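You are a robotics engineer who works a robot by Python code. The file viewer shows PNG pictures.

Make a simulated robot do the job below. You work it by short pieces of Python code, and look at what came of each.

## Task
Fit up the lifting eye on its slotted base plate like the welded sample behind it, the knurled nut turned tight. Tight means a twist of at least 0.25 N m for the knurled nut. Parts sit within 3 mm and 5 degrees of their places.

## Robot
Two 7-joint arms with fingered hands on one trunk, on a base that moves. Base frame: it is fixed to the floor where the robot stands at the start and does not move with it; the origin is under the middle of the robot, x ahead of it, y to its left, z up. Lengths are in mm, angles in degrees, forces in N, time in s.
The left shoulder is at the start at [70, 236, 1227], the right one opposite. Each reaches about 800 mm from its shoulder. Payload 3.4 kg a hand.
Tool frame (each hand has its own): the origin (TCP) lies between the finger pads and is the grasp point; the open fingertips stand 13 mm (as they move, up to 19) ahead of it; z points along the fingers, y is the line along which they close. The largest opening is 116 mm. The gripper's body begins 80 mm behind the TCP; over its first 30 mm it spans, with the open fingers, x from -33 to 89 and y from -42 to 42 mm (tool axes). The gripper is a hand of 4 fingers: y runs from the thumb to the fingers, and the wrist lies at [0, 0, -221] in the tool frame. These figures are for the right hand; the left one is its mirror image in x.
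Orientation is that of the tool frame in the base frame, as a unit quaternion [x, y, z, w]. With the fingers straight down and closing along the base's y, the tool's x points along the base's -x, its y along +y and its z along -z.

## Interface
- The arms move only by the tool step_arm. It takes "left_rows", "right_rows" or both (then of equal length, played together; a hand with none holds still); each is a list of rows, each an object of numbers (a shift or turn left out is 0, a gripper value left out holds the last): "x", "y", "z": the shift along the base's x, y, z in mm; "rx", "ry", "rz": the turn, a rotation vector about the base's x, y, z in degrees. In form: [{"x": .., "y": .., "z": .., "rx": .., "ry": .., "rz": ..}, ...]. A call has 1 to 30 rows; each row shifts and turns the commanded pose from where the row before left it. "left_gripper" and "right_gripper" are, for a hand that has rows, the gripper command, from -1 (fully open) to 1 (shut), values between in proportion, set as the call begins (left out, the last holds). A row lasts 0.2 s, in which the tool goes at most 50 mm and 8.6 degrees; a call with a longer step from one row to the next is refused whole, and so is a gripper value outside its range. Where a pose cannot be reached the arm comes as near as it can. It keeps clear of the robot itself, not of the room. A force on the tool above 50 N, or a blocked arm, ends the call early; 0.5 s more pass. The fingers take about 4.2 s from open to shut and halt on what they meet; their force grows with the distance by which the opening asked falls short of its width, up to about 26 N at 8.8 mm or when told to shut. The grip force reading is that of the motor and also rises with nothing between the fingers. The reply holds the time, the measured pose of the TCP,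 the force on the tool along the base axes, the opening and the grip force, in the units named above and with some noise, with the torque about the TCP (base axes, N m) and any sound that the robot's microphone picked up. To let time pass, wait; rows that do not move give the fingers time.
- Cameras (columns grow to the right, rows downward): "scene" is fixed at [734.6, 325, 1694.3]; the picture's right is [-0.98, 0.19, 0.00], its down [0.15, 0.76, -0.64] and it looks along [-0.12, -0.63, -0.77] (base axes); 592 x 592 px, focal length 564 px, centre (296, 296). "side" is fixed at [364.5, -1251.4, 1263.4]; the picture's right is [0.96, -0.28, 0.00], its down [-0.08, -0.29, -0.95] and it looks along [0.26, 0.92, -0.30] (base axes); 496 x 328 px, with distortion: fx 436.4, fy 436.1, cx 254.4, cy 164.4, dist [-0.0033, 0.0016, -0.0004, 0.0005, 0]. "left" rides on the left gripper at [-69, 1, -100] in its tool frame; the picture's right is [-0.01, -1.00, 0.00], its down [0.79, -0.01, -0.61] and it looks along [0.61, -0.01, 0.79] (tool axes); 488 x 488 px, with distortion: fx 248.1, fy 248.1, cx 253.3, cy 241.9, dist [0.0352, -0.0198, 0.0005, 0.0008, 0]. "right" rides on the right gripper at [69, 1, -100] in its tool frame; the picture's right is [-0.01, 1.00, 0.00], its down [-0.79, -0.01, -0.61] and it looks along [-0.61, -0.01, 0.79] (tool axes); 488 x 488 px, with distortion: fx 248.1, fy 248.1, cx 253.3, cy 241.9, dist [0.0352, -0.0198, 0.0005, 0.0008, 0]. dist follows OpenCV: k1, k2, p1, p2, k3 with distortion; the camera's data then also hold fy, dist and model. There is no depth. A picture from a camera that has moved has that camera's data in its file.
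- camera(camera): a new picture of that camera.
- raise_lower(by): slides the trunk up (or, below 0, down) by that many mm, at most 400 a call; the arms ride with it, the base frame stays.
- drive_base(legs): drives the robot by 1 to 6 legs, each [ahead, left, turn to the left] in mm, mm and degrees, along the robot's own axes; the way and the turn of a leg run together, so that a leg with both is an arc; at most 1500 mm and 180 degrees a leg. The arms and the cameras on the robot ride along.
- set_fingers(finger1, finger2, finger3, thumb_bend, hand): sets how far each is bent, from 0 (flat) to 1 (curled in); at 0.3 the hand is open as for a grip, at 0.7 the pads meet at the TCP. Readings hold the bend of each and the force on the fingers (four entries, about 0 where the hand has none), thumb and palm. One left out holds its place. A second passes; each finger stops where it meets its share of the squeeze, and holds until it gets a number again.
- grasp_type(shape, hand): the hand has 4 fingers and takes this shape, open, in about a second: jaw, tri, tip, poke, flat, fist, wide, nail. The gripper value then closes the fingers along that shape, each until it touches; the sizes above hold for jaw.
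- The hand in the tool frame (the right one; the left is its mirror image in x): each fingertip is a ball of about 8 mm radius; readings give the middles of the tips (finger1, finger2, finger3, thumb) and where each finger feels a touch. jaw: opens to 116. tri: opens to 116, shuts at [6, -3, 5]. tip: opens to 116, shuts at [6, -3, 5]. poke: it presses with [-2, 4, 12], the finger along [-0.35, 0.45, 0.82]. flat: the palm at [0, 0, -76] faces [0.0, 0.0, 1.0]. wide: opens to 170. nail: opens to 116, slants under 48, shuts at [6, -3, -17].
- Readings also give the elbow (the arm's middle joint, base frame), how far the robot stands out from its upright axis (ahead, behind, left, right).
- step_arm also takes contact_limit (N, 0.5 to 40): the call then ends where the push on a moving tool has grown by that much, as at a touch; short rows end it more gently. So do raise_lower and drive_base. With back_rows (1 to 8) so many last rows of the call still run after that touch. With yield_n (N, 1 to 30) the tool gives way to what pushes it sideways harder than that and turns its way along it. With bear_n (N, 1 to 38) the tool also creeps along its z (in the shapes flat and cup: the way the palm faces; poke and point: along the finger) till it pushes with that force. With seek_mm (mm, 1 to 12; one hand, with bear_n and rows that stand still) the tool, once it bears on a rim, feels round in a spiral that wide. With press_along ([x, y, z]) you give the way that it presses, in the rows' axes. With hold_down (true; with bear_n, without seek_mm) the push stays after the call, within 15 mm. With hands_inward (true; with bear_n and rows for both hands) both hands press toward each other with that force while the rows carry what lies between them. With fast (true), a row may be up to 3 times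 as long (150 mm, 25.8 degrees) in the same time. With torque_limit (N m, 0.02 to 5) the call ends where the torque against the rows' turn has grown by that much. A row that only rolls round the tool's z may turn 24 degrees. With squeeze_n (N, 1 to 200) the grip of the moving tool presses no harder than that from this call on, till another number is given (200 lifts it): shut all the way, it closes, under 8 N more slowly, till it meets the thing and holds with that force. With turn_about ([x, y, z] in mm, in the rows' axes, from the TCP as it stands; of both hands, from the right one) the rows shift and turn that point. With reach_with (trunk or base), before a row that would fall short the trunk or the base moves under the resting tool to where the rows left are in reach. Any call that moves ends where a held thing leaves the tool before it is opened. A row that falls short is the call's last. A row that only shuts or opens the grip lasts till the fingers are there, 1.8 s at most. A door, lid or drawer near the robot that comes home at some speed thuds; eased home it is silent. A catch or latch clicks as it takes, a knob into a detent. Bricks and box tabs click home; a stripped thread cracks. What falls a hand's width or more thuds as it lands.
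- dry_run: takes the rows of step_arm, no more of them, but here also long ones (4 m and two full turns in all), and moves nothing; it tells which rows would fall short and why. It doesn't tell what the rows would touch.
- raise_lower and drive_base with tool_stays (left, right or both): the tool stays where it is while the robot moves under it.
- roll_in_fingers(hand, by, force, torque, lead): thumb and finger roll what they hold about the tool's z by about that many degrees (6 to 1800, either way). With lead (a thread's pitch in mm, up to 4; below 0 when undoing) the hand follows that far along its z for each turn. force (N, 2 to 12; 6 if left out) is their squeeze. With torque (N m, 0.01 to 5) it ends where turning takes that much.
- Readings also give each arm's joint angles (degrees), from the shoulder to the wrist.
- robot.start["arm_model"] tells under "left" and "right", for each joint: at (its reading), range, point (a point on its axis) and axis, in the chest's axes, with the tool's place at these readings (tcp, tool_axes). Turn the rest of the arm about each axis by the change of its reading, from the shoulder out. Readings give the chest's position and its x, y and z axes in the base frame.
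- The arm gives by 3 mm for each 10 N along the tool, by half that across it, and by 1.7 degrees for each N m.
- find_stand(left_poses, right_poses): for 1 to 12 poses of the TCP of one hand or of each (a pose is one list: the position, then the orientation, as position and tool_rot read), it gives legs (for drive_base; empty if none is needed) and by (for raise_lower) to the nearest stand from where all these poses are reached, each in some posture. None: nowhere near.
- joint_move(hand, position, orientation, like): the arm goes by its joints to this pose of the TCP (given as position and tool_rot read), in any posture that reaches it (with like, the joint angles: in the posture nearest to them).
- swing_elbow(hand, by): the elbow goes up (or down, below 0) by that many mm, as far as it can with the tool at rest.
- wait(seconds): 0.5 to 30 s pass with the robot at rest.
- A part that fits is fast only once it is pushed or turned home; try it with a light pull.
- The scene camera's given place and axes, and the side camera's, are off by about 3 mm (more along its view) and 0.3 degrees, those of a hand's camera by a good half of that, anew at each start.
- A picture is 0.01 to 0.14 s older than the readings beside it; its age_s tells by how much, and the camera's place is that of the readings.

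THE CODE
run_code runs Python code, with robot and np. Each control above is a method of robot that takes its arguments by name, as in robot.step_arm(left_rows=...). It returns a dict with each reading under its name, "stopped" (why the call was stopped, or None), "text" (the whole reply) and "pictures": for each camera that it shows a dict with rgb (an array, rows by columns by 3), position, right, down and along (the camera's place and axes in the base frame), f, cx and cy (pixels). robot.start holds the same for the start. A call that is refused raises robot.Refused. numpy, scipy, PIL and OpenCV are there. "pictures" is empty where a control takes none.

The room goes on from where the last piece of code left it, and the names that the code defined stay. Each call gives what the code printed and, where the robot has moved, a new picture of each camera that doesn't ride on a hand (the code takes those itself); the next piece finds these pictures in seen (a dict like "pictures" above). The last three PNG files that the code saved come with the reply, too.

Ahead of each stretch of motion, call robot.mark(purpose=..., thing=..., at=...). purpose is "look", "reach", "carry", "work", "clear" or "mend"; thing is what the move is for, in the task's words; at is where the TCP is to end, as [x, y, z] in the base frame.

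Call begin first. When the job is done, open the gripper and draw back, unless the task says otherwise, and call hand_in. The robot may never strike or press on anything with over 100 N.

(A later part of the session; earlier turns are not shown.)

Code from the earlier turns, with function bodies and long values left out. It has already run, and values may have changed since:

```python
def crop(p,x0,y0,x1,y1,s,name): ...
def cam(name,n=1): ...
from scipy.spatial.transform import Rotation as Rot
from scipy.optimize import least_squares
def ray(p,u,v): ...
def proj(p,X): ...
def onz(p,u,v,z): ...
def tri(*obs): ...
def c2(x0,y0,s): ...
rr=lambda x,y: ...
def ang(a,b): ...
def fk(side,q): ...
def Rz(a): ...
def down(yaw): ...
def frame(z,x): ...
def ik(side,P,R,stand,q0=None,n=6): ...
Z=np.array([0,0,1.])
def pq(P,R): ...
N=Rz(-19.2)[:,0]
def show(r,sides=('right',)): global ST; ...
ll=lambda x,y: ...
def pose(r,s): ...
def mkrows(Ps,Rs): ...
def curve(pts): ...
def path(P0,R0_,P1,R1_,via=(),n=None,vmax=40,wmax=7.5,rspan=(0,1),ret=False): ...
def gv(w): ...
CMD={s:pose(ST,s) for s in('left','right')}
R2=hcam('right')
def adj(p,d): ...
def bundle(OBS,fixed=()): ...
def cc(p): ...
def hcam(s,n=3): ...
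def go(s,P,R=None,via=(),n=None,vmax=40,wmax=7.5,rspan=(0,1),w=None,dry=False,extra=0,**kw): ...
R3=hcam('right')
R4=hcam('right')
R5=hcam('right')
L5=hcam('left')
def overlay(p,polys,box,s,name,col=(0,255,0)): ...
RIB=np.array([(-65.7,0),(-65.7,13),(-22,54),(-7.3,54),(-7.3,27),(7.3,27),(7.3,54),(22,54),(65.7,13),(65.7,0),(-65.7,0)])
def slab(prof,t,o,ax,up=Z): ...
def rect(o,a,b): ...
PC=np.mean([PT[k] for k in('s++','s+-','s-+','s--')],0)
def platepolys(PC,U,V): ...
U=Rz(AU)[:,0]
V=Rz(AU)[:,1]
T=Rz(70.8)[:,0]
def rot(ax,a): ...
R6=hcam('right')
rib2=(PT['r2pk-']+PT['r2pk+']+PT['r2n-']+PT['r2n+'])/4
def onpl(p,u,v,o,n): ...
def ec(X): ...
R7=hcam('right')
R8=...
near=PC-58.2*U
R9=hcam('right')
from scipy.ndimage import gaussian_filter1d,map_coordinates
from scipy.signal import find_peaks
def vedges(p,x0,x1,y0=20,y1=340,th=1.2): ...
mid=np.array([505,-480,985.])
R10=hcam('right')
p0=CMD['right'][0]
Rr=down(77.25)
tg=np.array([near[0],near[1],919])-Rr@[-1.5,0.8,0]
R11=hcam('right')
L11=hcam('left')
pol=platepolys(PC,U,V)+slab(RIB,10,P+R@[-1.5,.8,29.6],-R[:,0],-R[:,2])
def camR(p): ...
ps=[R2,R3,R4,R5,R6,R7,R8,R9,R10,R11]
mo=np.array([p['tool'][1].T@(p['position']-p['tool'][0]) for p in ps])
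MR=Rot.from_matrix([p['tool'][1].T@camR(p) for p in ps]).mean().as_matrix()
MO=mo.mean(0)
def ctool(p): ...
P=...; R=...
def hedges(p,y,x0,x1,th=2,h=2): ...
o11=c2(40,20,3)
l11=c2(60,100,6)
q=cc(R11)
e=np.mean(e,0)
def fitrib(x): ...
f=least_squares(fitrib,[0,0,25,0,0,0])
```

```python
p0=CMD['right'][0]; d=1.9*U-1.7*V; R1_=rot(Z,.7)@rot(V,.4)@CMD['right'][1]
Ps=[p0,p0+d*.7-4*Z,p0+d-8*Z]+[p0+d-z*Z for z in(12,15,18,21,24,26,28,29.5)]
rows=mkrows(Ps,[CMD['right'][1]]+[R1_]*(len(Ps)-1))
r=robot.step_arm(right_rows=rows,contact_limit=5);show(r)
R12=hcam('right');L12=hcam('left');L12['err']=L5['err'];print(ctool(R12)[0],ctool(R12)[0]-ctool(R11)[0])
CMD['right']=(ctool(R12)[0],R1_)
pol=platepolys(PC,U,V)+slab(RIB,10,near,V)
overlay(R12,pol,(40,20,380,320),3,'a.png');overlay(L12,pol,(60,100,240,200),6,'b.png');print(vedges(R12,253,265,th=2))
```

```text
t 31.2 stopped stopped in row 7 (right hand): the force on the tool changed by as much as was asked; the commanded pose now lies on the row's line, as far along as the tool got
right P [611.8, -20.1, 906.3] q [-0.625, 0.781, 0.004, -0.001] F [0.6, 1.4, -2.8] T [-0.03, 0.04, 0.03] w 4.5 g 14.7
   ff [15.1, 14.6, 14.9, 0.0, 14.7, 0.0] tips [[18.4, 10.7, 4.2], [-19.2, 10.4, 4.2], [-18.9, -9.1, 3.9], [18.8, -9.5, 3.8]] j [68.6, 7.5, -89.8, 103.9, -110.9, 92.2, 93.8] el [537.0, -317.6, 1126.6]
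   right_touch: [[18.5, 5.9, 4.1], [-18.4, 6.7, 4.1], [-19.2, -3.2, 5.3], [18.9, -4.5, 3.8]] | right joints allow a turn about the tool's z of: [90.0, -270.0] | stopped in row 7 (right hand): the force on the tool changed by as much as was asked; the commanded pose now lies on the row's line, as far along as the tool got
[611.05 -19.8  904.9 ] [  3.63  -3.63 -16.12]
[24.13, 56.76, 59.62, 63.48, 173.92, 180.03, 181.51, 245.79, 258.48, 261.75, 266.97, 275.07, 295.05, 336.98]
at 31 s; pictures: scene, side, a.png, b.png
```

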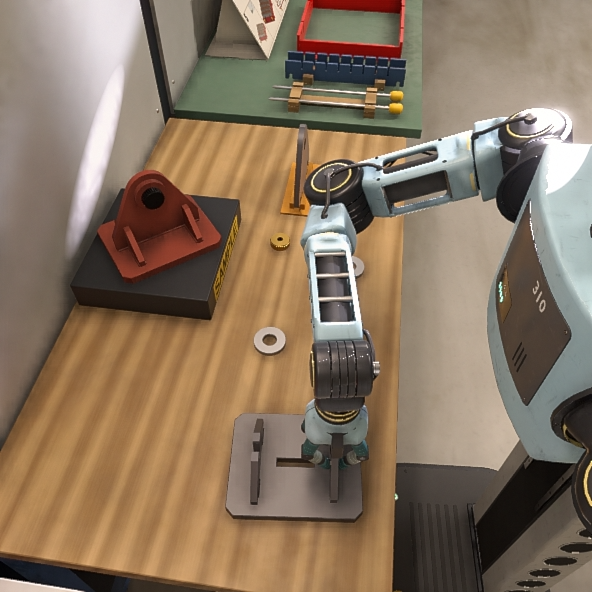

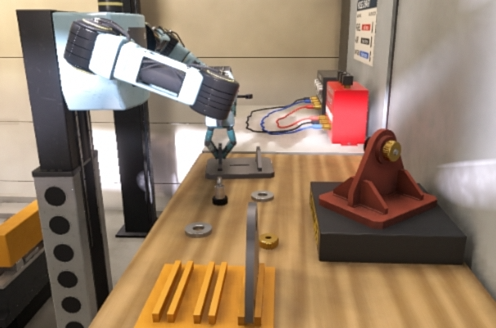

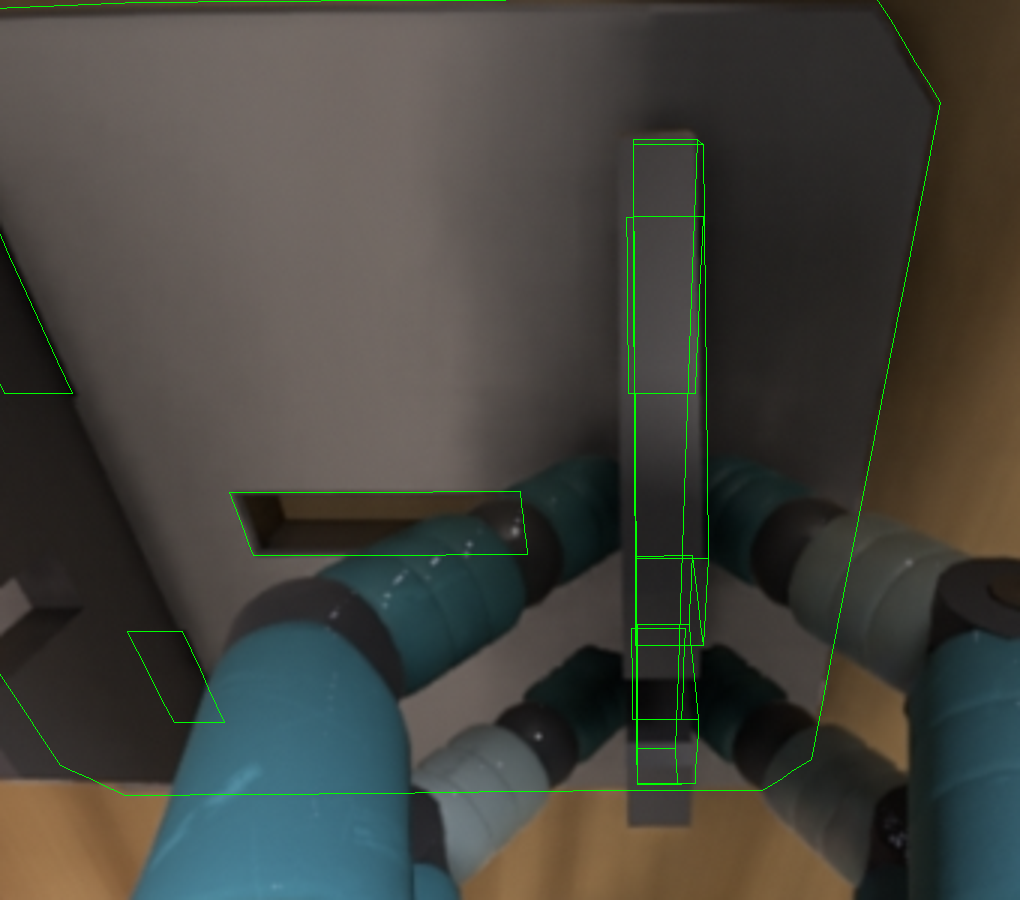

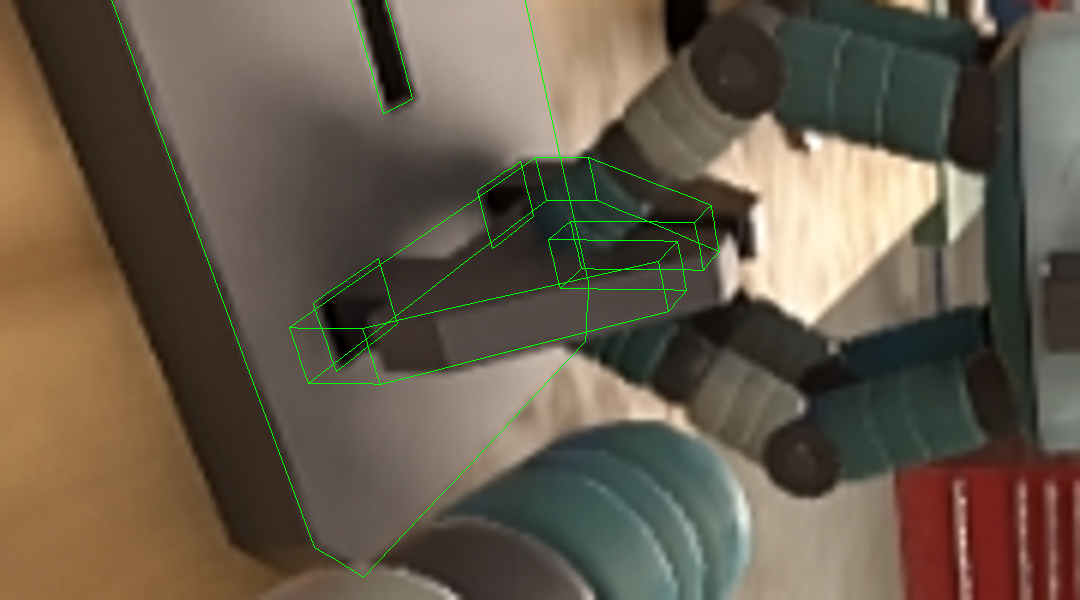

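```python
d=-1.7*U+1.1*V
rows=[dict(x=d[0]/2,y=d[1]/2,z=.3),dict(x=d[0]/2,y=d[1]/2,z=0)]+[dict(z=-z) for z in(.5,1.5,2.5,2.5,2.5,2,1.5,1)]
r=robot.step_arm(right_rows=rows,contact_limit=6);show(r)
R13=hcam('right');L13=hcam('left');L13['err']=L5['err'];print(ctool(R13)[0],ctool(R13)[0]-ctool(R12)[0])
CMD['right']=(ctool(R13)[0],R1_)
overlay(R13,pol,(40,20,380,320),3,'a.png');overlay(L13,pol,(60,100,240,200),6,'b.png');print(vedges(R13,253,265,th=2))
```

```text
t 33.4 stopped None
right P [610.2, -18.6, 893.1] q [-0.625, 0.781, 0.005, -0.001] F [-1.3, 0.6, -0.9] T [-0.02, 0.02, -0.03] w 4.5 g 15.0
   ff [15.9, 14.4, 15.1, 0.0, 14.0, 0.1] tips [[18.4, 10.7, 4.2], [-19.2, 10.4, 4.2], [-18.9, -9.1, 3.9], [18.8, -9.5, 3.8]] j [67.6, 7.2, -91.1, 102.8, -112.2, 90.8, 93.5] el [536.3, -319.3, 1118.5]
   right_touch: [[18.9, 6.1, 4.6], [-18.4, 6.3, 4.2], [-19.8, -3.7, 4.7], [18.9, -3.6, 4.5]] | right joints allow a turn about the tool's z of: [100.0, -270.0]
[610.39 -19.95 892.69] [ -0.66  -0.15 -12.21]
[54.11, 64.81, 169.26, 173.52, 177.82, 181.77, 245.78, 266.97, 275.07, 295.04]
at 33 s; pictures: scene, side, a.png, b.png
```

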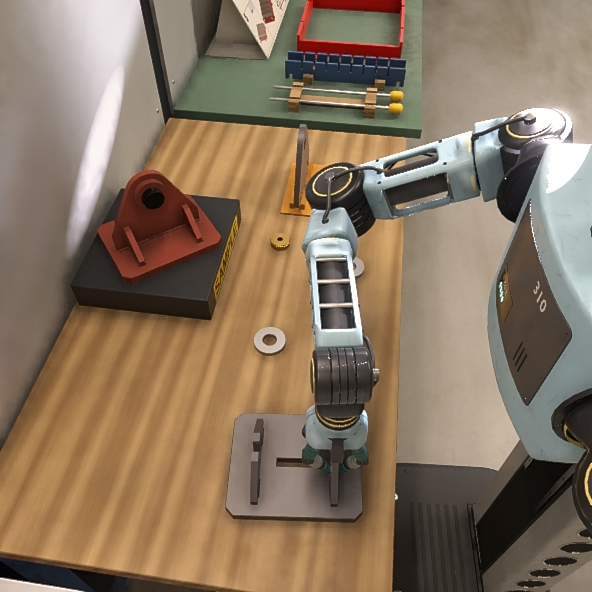

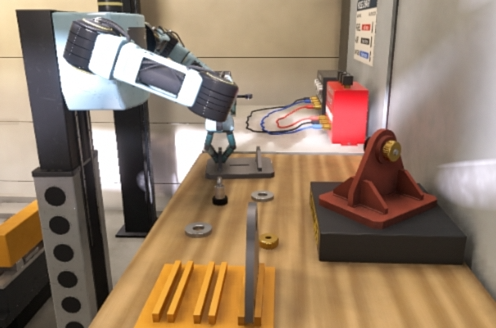

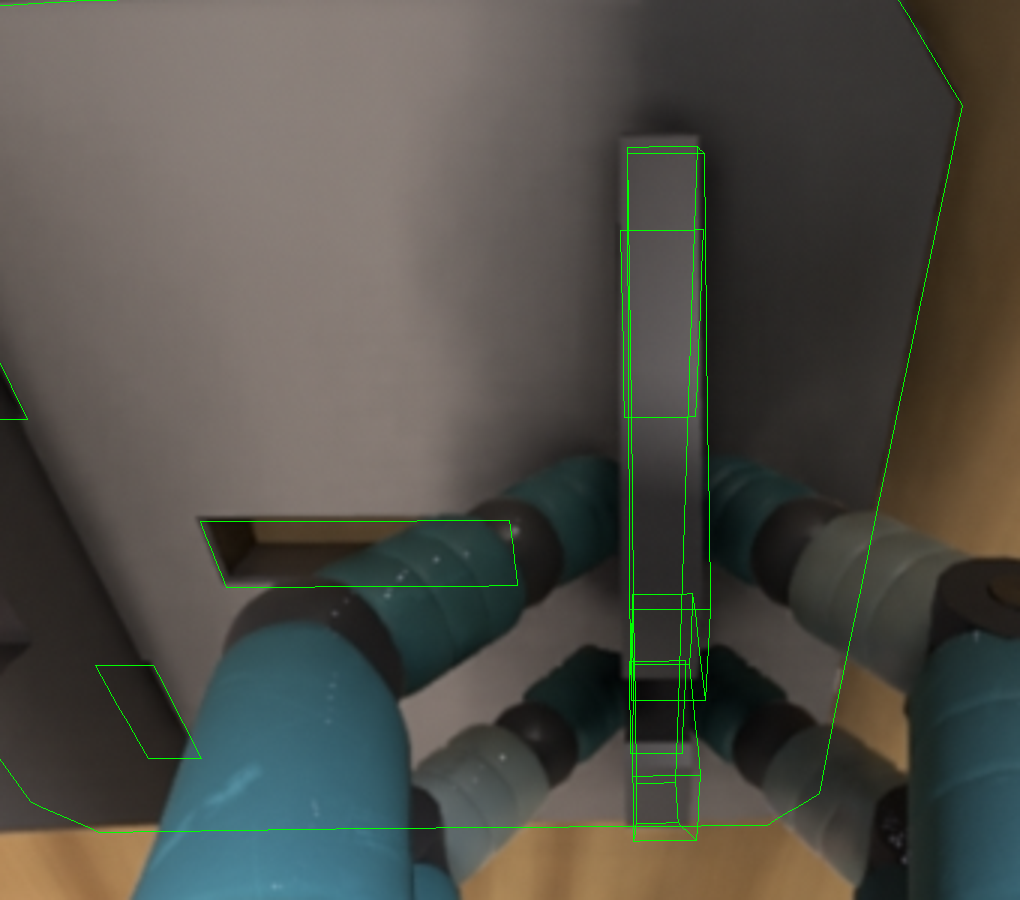

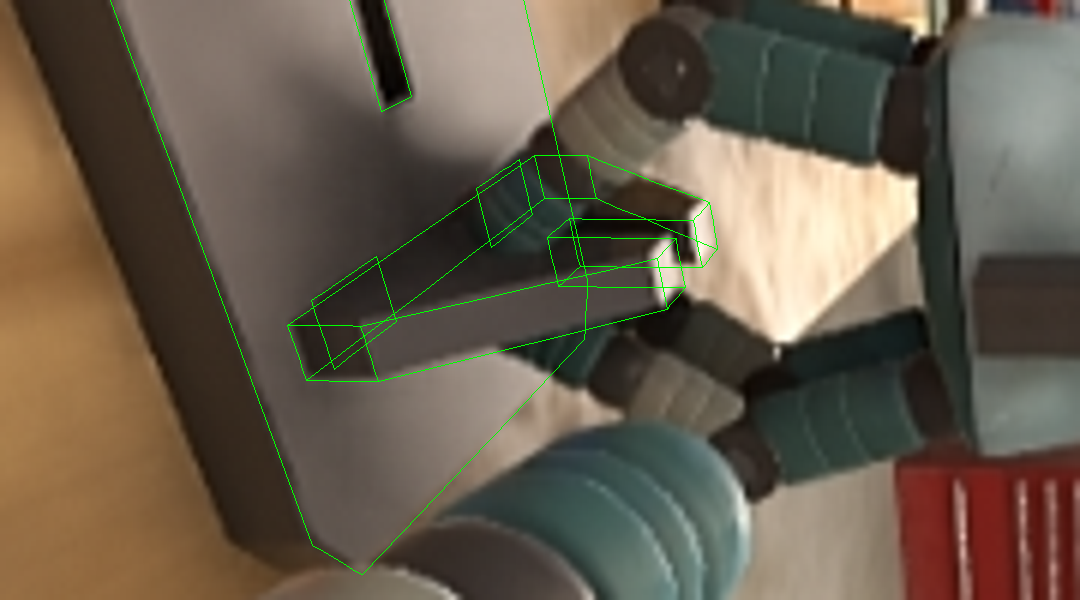

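```python
p0=CMD['right'][0]
robot.mark(purpose='clear',thing='second cross rib',at=(p0+[0,0,60]).tolist())
r=go('right',p0+0.8*V-0.3*U,n=1,w=26)
E=rib2+65.3*N; GE=np.array([E[0],E[1],958.5])
robot.mark(purpose='reach',thing='lifting eye plate',at=GE.tolist())
p0=CMD['right'][0]; hv=GE+[0,0,85]
r=go('right',hv,down(71.1),via=[p0+[0,0,45],p0+[0,0,110]-30*V,hv+140*T+[0,0,25]],vmax=45,rspan=(.2,.8))
R14=hcam('right');L14=hcam('left');L14['err']=L5['err']
th=np.radians(np.linspace(152,28,13))
EYE=np.array([(-84.5,0),(-84.5,33)]+[(40.3*np.cos(t),107+40.3*np.sin(t)) for t in th]+[(84.5,33),(84.5,0),(63.5,0),(63.5,24),(52.8,24),(52.8,0),(28,0),(28,-11.5),(-28,-11.5),(-28,0),(-52.8,0),(-52.8,24),(-63.5,24),(-63.5,0),(-84.5,0)])
def circ(o,n,r,k=24):
    n=np.array(n,float);a=np.cross(n,[.3,.5,.81]);a/=np.linalg.norm(a);b=np.cross(n,a)
    return [o+r*(a*np.cos(t)+b*np.sin(t)) for t in np.linspace(0,2*np.pi,k+1)]
def eyepol(o,ax,up=Z):
    n=np.cross(up,ax);return slab(EYE,12,o,ax,up)+[circ(o+107*up+6*s*n,n,13) for s in(1,-1)]
overlay(R14,eyepol(np.array([E[0],E[1],866.4]),T),(100,20,420,360),3,'a.png');crop(R14,100,20,420,360,3,'c.png')
overlay(L14,pol+slab(RIB,10,PC+58.3*U,V),(20,0,220,200),5,'b.png');print(ctool(R14)[0]-hv)
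```

```text
t 34.5 stopped None
right P [610.2, -17.9, 891.7] q [-0.626, 0.78, 0.004, -0.001] F [0.3, 0.2, -0.1] T [0.0, 0.03, 0.01] w 26.6 g 0.1
   ff [0.0, 0.1, 0.1, 0.0, 0.0, 0.1] tips [[18.8, 21.2, 4.9], [-19.6, 21.5, 5.5], [-19.2, -21.0, 4.8], [18.8, -21.6, 5.1]] j [67.4, 6.9, -91.3, 102.6, -112.5, 90.7, 93.6] el [535.2, -317.0, 1120.8]
   right joints allow a turn about the tool's z of: [100.0, -270.0]
   err [-0.07  1.21 -0.99] [ 0.2  -0.01 -0.45]
t 39.6 stopped None
right P [525.7, -674.8, 1042.4] q [-0.58, 0.814, 0.002, 0.0] F [0.3, 0.5, 0.2] T [0.0, 0.02, -0.01] w 26.6 g 0.1
   ff [0.0, 0.0, 0.1, 0.1, 0.0, 0.0] tips [[18.8, 21.2, 4.9], [-19.6, 21.5, 5.5], [-19.2, -21.0, 4.8], [18.8, -21.6, 5.1]] j [71.5, 86.6, -63.4, 76.4, -92.8, 97.6, -6.4] el [264.2, -519.8, 1225.7]
   right joints allow a turn about the tool's z of: [170.0, -160.0]
   err [-0.11  1.14 -1.1 ] [ 0.19  0.13 -0.16]
[-0.87  0.29 -1.1 ]
at 40 s; pictures: scene, side, a.png, c.png, b.png
```

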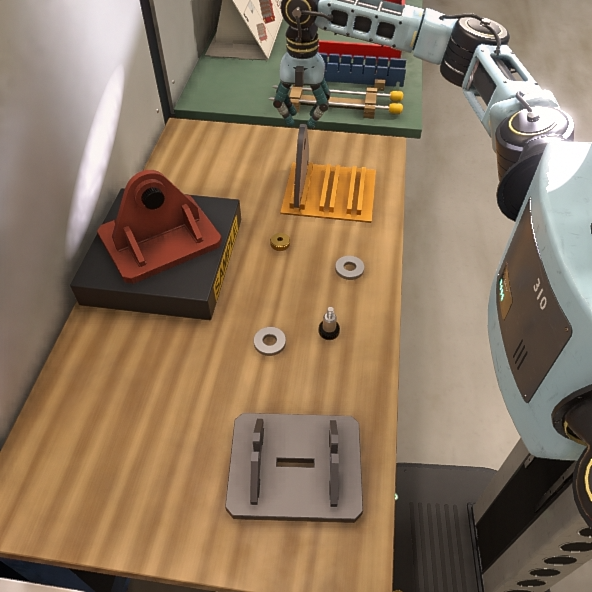

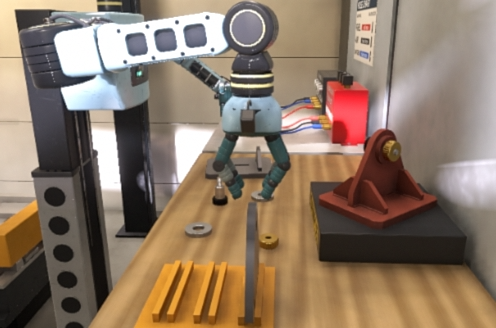

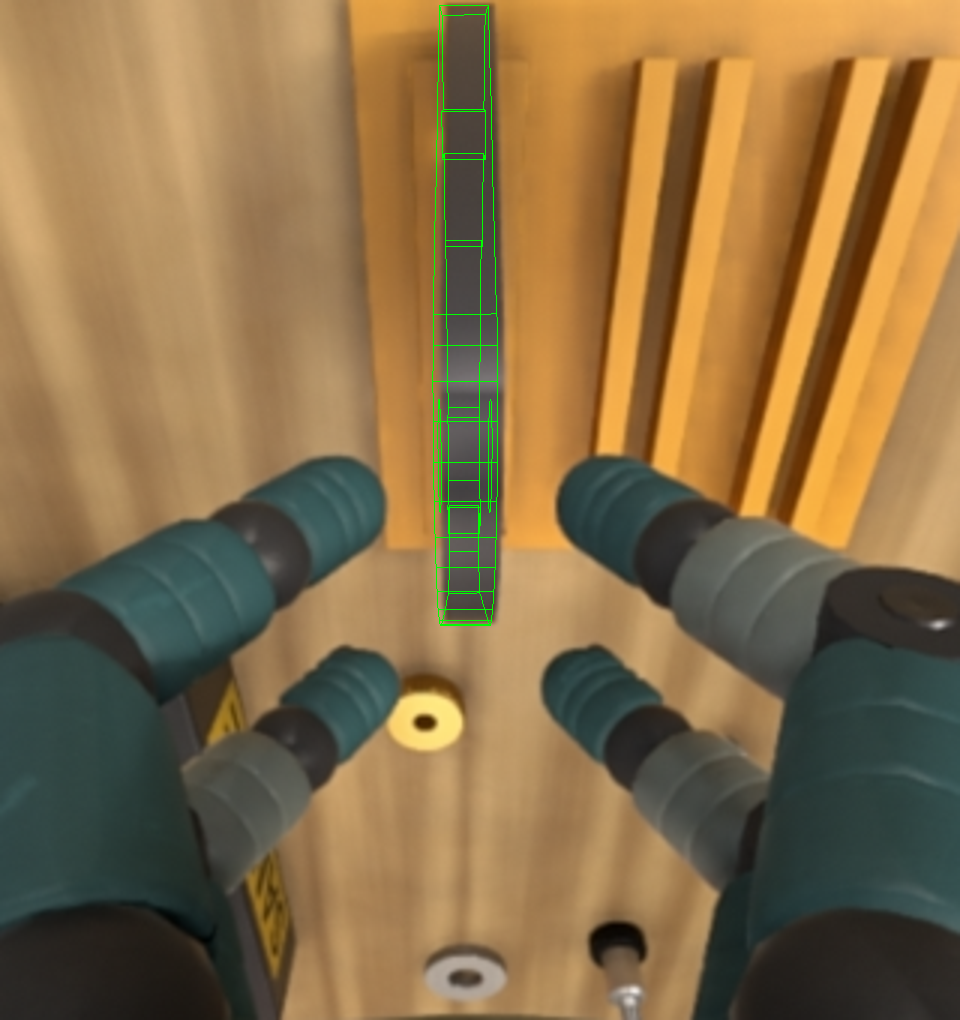

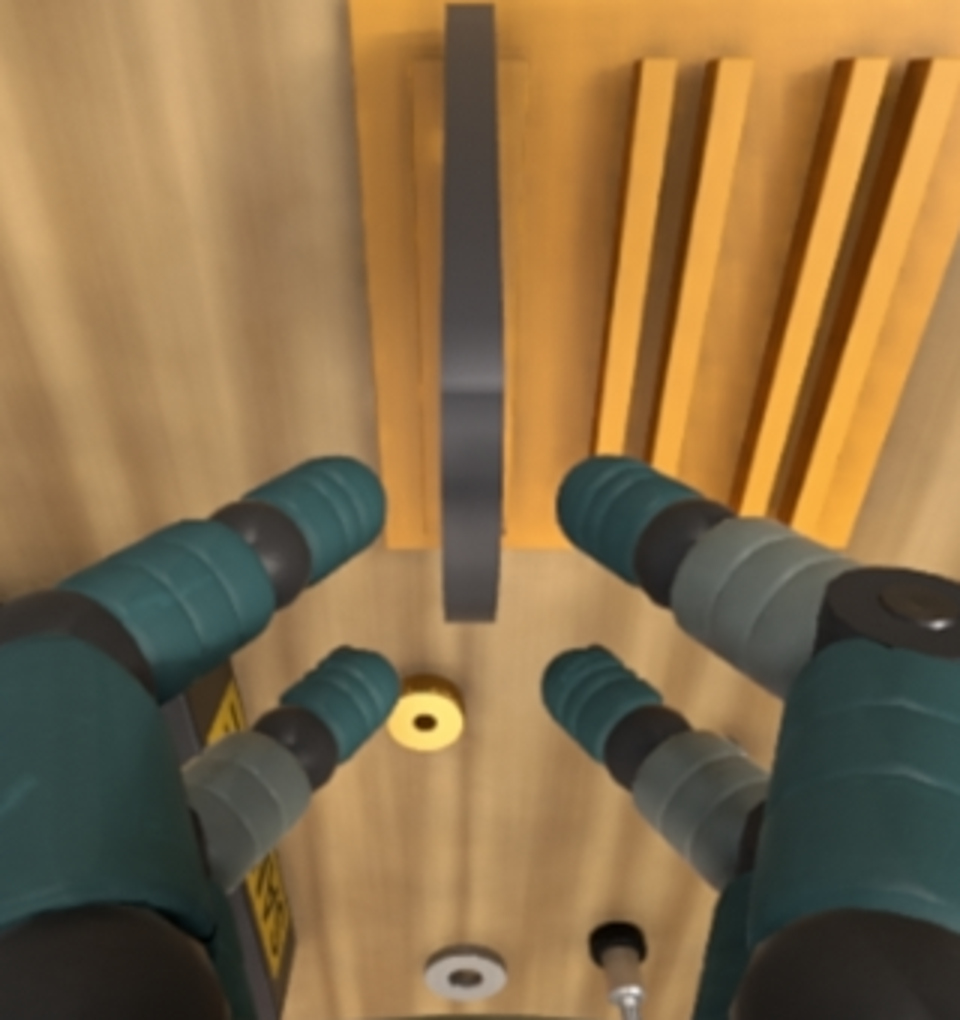

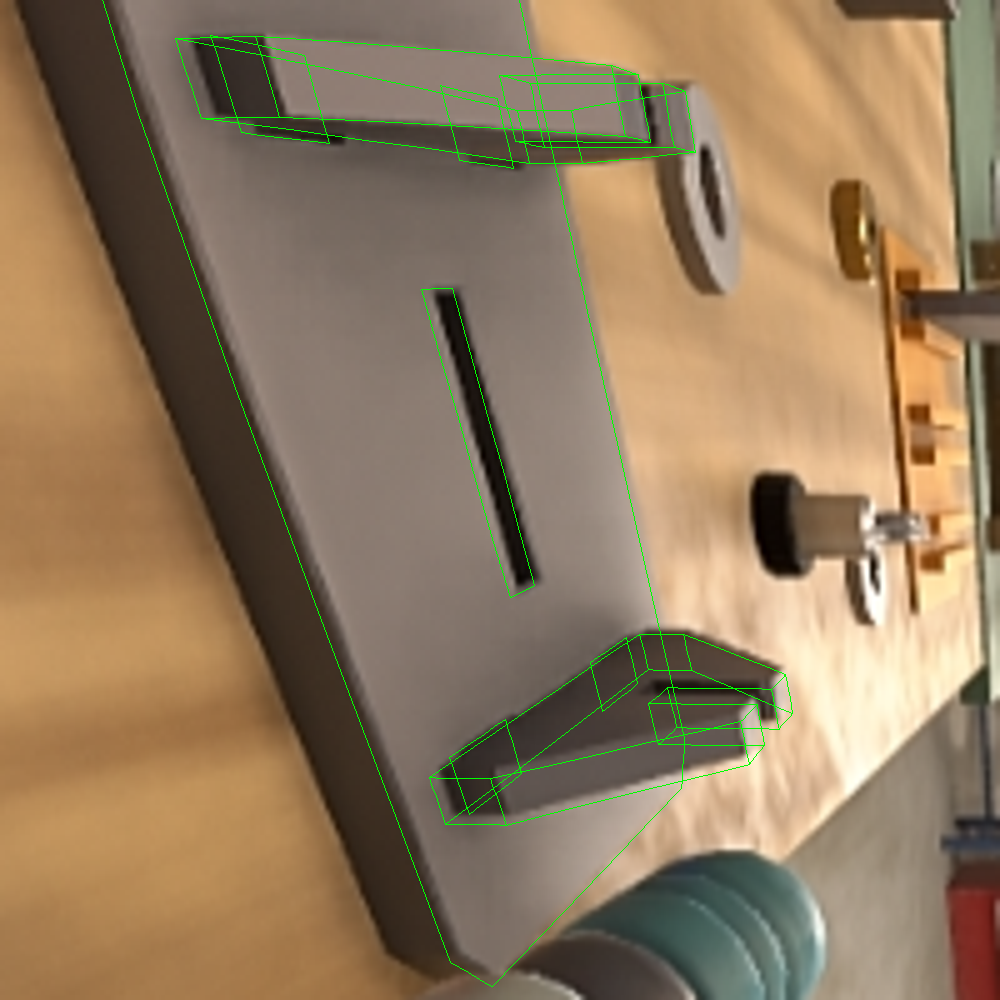

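```python
r=go('right',GE+[0,0,.5],vmax=22)
R15=hcam('right');crop(R15,100,0,420,400,2.5,'a.png')
if np.linalg.norm(r['right_wrist_force'])<3:
    r=go('right',CMD['right'][0],n=1,w=0,squeeze_n=18,extra=2)
    R16=hcam('right');crop(R16,100,0,420,400,2.5,'b.png');D16=hcam('side');crop(D16,190,150,310,328,5,'c.png')
    print(ctool(R15)[0]-GE,ctool(R16)[0]-GE)
```

```text
t 41.3 stopped None
right P [526.6, -676.4, 958.8] q [-0.58, 0.814, 0.002, 0.001] F [-0.4, -0.2, -0.7] T [0.02, 0.0, 0.0] w 26.6 g 0.0
   ff [0.0, 0.1, 0.0, 0.0, 0.0, 0.0] tips [[18.8, 21.2, 4.9], [-19.6, 21.5, 5.5], [-19.2, -21.0, 4.8], [18.8, -21.6, 5.1]] j [62.4, 86.4, -68.8, 75.8, -89.8, 83.5, -6.6] el [265.0, -518.8, 1217.3]
   right joints allow a turn about the tool's z of: [170.0, -160.0]
   err [ 0.79 -0.46 -0.2 ] [ 0.25  0.04 -0.16]
t 43.1 stopped None
right P [526.0, -675.6, 958.3] q [-0.581, 0.814, 0.002, 0.001] F [-0.2, 0.8, 0.2] T [0.01, 0.03, -0.01] w 8.9 g 17.9
   ff [16.0, 15.9, 14.9, 0.0, 16.7, 0.1] tips [[18.8, 11.3, 4.3], [-19.3, 11.9, 4.0], [-19.3, -9.6, 3.9], [18.5, -10.4, 4.1]] j [62.4, 86.4, -68.8, 75.8, -89.8, 83.4, -6.7] el [265.0, -518.8, 1217.3]
   left_mean force: [-0.07, 0.08, -0.03] | right_mean force: [0.0, 0.22, 0.12] | right_touch: [[18.9, 7.7, 4.5], [-19.4, 6.9, 3.2], [-19.3, -5.6, 3.8], [19.0, -5.4, 3.9]] | right joints allow a turn about the tool's z of: [170.0, -160.0]
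   err [ 0.19  0.34 -0.7 ] [ 0.25  0.04 -0.06]
[-0.   -0.33  0.99] [-0.36 -0.46 -1.2 ]
at 43 s; pictures: scene, side, a.png, b.png, c.png
```

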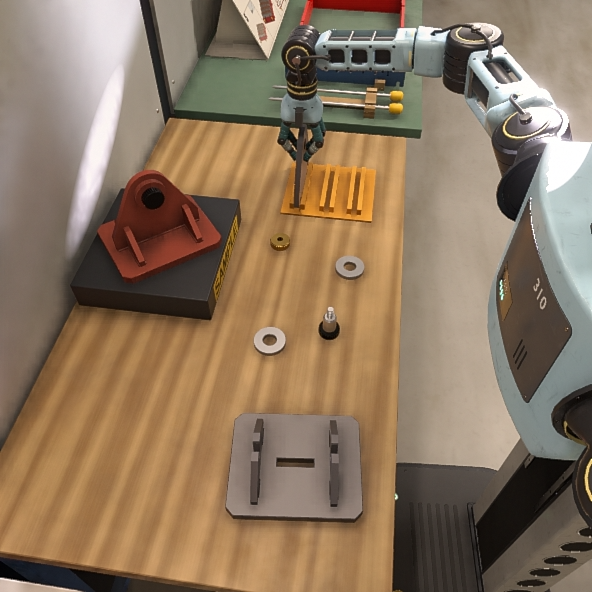

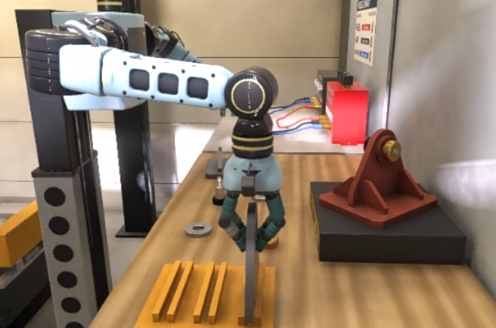

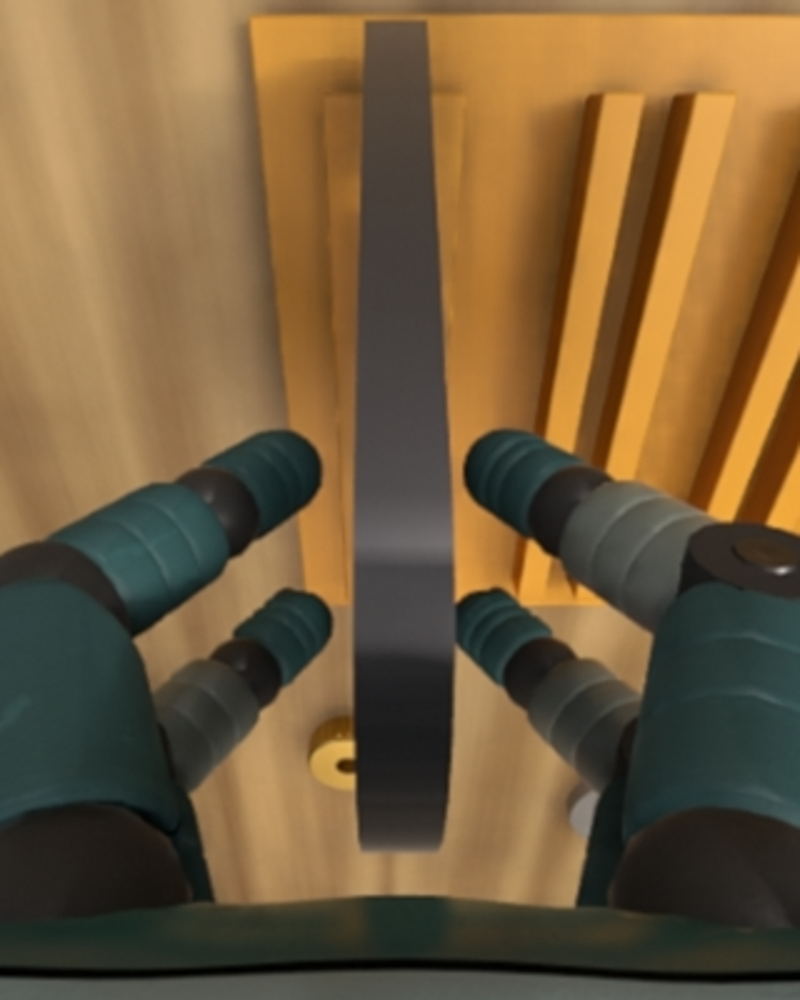

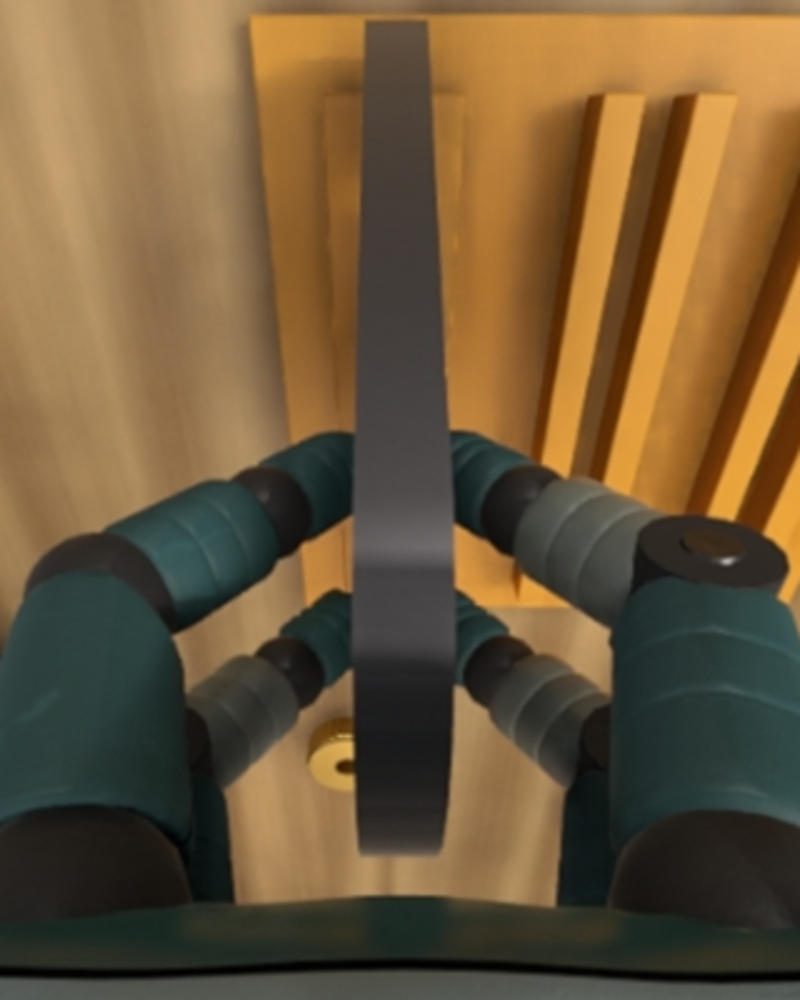

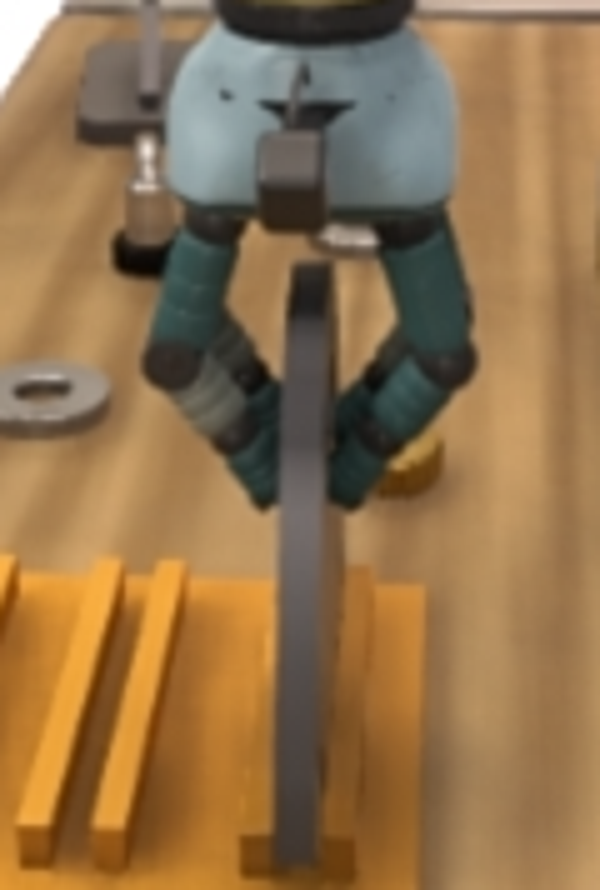

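```python
robot.mark(purpose='carry',thing='lifting eye plate, over the ribs into the middle slot',at=[float(PC[0]),float(PC[1]),957])
r=go('right',CMD['right'][0]+[0,0,14],n=3,extra=3)
R17=hcam('right');crop(R17,100,0,420,400,2.5,'a.png')
for p in(R15,R16,R17):print(vedges(p,252,266,2,20,4),vedges(p,252,266,320,356,4),hedges(p,20,235,290,5),hedges(p,320,235,290,5))
p0=CMD['right'][0]; tg=np.array([PC[0],PC[1],1040.])
go('right',tg,down(167.25),via=[p0+[0,0,30],p0+[0,0,78]+10*T,tg-200*V+[0,0,12]],rspan=(.2,.9),vmax=34,dry=True)
```

```text
t 44.7 stopped None
right P [527.2, -677.0, 972.9] q [-0.58, 0.814, 0.003, 0.001] F [-0.7, 0.1, -15.6] T [0.01, 0.03, 0.01] w 8.9 g 18.0
   ff [15.3, 14.7, 14.2, 0.1, 15.6, 0.1] tips [[18.8, 11.3, 4.3], [-19.3, 11.9, 4.0], [-19.3, -11.0, 3.8], [18.5, -10.4, 4.1]] j [63.5, 87.0, -67.4, 77.0, -90.2, 85.9, -6.1] el [265.1, -519.4, 1216.8]
   left_mean force: [0.03, 0.32, 0.09] | right_mean force: [-0.59, 0.04, -15.72] | right_touch: [[18.8, 7.0, 4.0], [-19.0, 7.5, 4.6], [-18.7, -5.9, 4.0], [18.9, -4.6, 4.2]] | right joints allow a turn about the tool's z of: [170.0, -160.0]
   err [ 1.39 -1.06 -0.1 ] [ 0.35  0.11 -0.16]
[4.92, 7.98] [339.75] [245.08, 271.08] [241.96, 278.89]
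[4.79, 7.81] [341.58] [245.21, 271.18] [241.84, 279.02]
[6.99] [340.05] [245.6, 271.72] [241.42, 278.19]
24 every row is in reach
right fingertips at the last pose, as now bent (base frame): [[682.0, -45.0, 1035.0], [645.0, -36.0, 1035.0], [650.0, -14.0, 1035.0], [687.0, -23.0, 1035.0]]
at 45 s; pictures: scene, side, a.png
```

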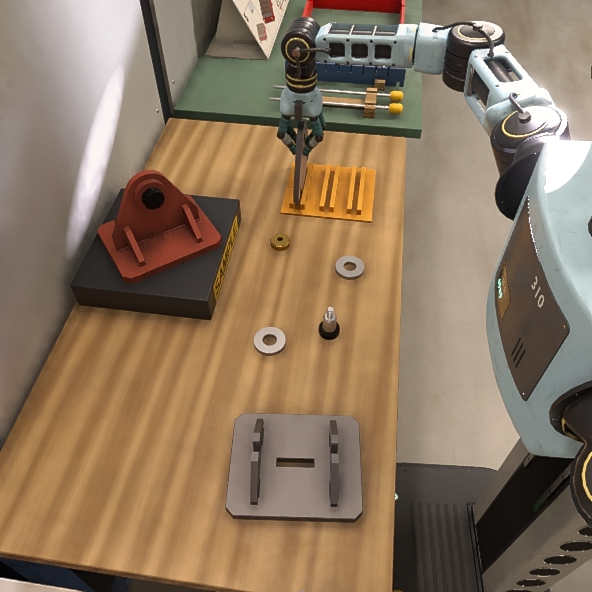

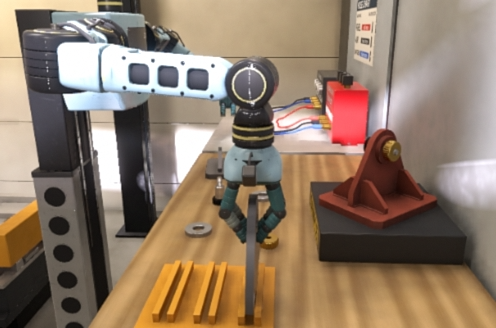

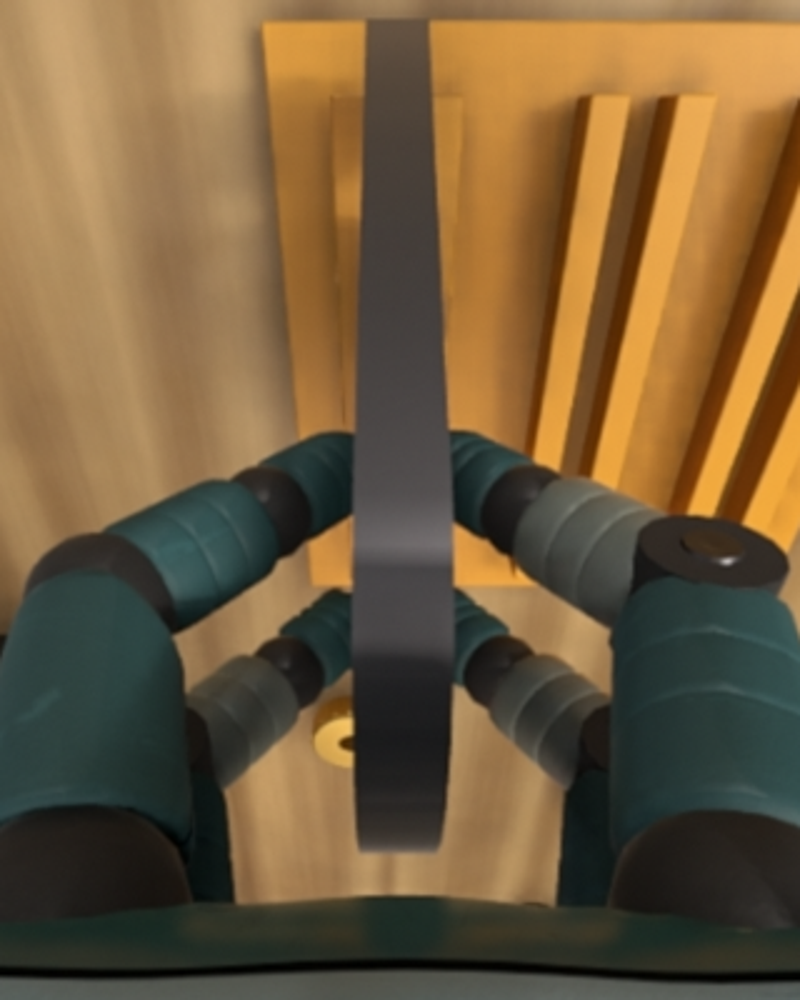

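```python
p0=CMD['right'][0]; tg=np.array([PC[0],PC[1],1028.])+0.5*V
r=go('right',tg,down(167.4),via=[p0+[0,0,30],p0+[0,0,74]+10*T,tg-230*V+[0,0,22],tg-10*V+[0,0,20]],rspan=(.15,.88),vmax=34)
R18=hcam('right');L18=hcam('left');S18=hcam('scene');D18=hcam('side')
for p in(R17,R18):print(vedges(p,252,266,2,20,3),vedges(p,252,266,320,356,4),hedges(p,20,235,290,3),hedges(p,320,235,290,5))
def asL5(p):
    for k in('position','right','down','along','err'):p[k]=L5[k]
    return p
asL5(L18)
asm=platepolys(PC,U,V)+slab(RIB,10,near,V)+slab(RIB,10,PC+58.3*U,V)
print(ctool(R18)[0]-tg)
ep=eyepol(PC+[0,0,1028-92.5-PC[2]],U)
overlay(R18,asm+ep,(100,0,420,360),3,'a.png');overlay(L18,ep,(30,0,330,200),4,'b.png');crop(R18,100,0,420,360,3,'c.png')
```

```text
t 51.0 stopped None
right P [667.0, -26.9, 1027.0] q [0.994, -0.112, -0.003, -0.002] F [-0.7, -0.2, -16.1] T [0.0, 0.03, 0.0] w 8.9 g 17.9
   ff [15.2, 14.7, 14.4, 0.1, 15.1, 0.0] tips [[18.8, 11.3, 4.3], [-19.3, 11.9, 4.0], [-19.3, -11.0, 3.8], [18.5, -10.4, 4.1]] j [84.3, 5.0, -81.0, 95.7, -94.7, 98.7, -2.0] el [555.1, -312.9, 1205.6]
   right_touch: [[19.3, 7.7, 4.3], [-18.1, 7.0, 4.3], [-19.1, -5.0, 3.7], [18.7, -5.3, 4.5]] | right joints allow a turn about the tool's z of: [170.0, -170.0]
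   err [ 0.74  1.83 -1.  ] [ 0.27  0.32 -0.26]
[6.99] [340.05] [245.6, 271.72] [241.42, 278.19]
[2.93, 7.22] [338.07, 341.32] [243.93, 270.09] [244.42, 281.51]
[ 0.4   0.49 -2.24]
at 51 s; pictures: scene, side, a.png, b.png, c.png
```

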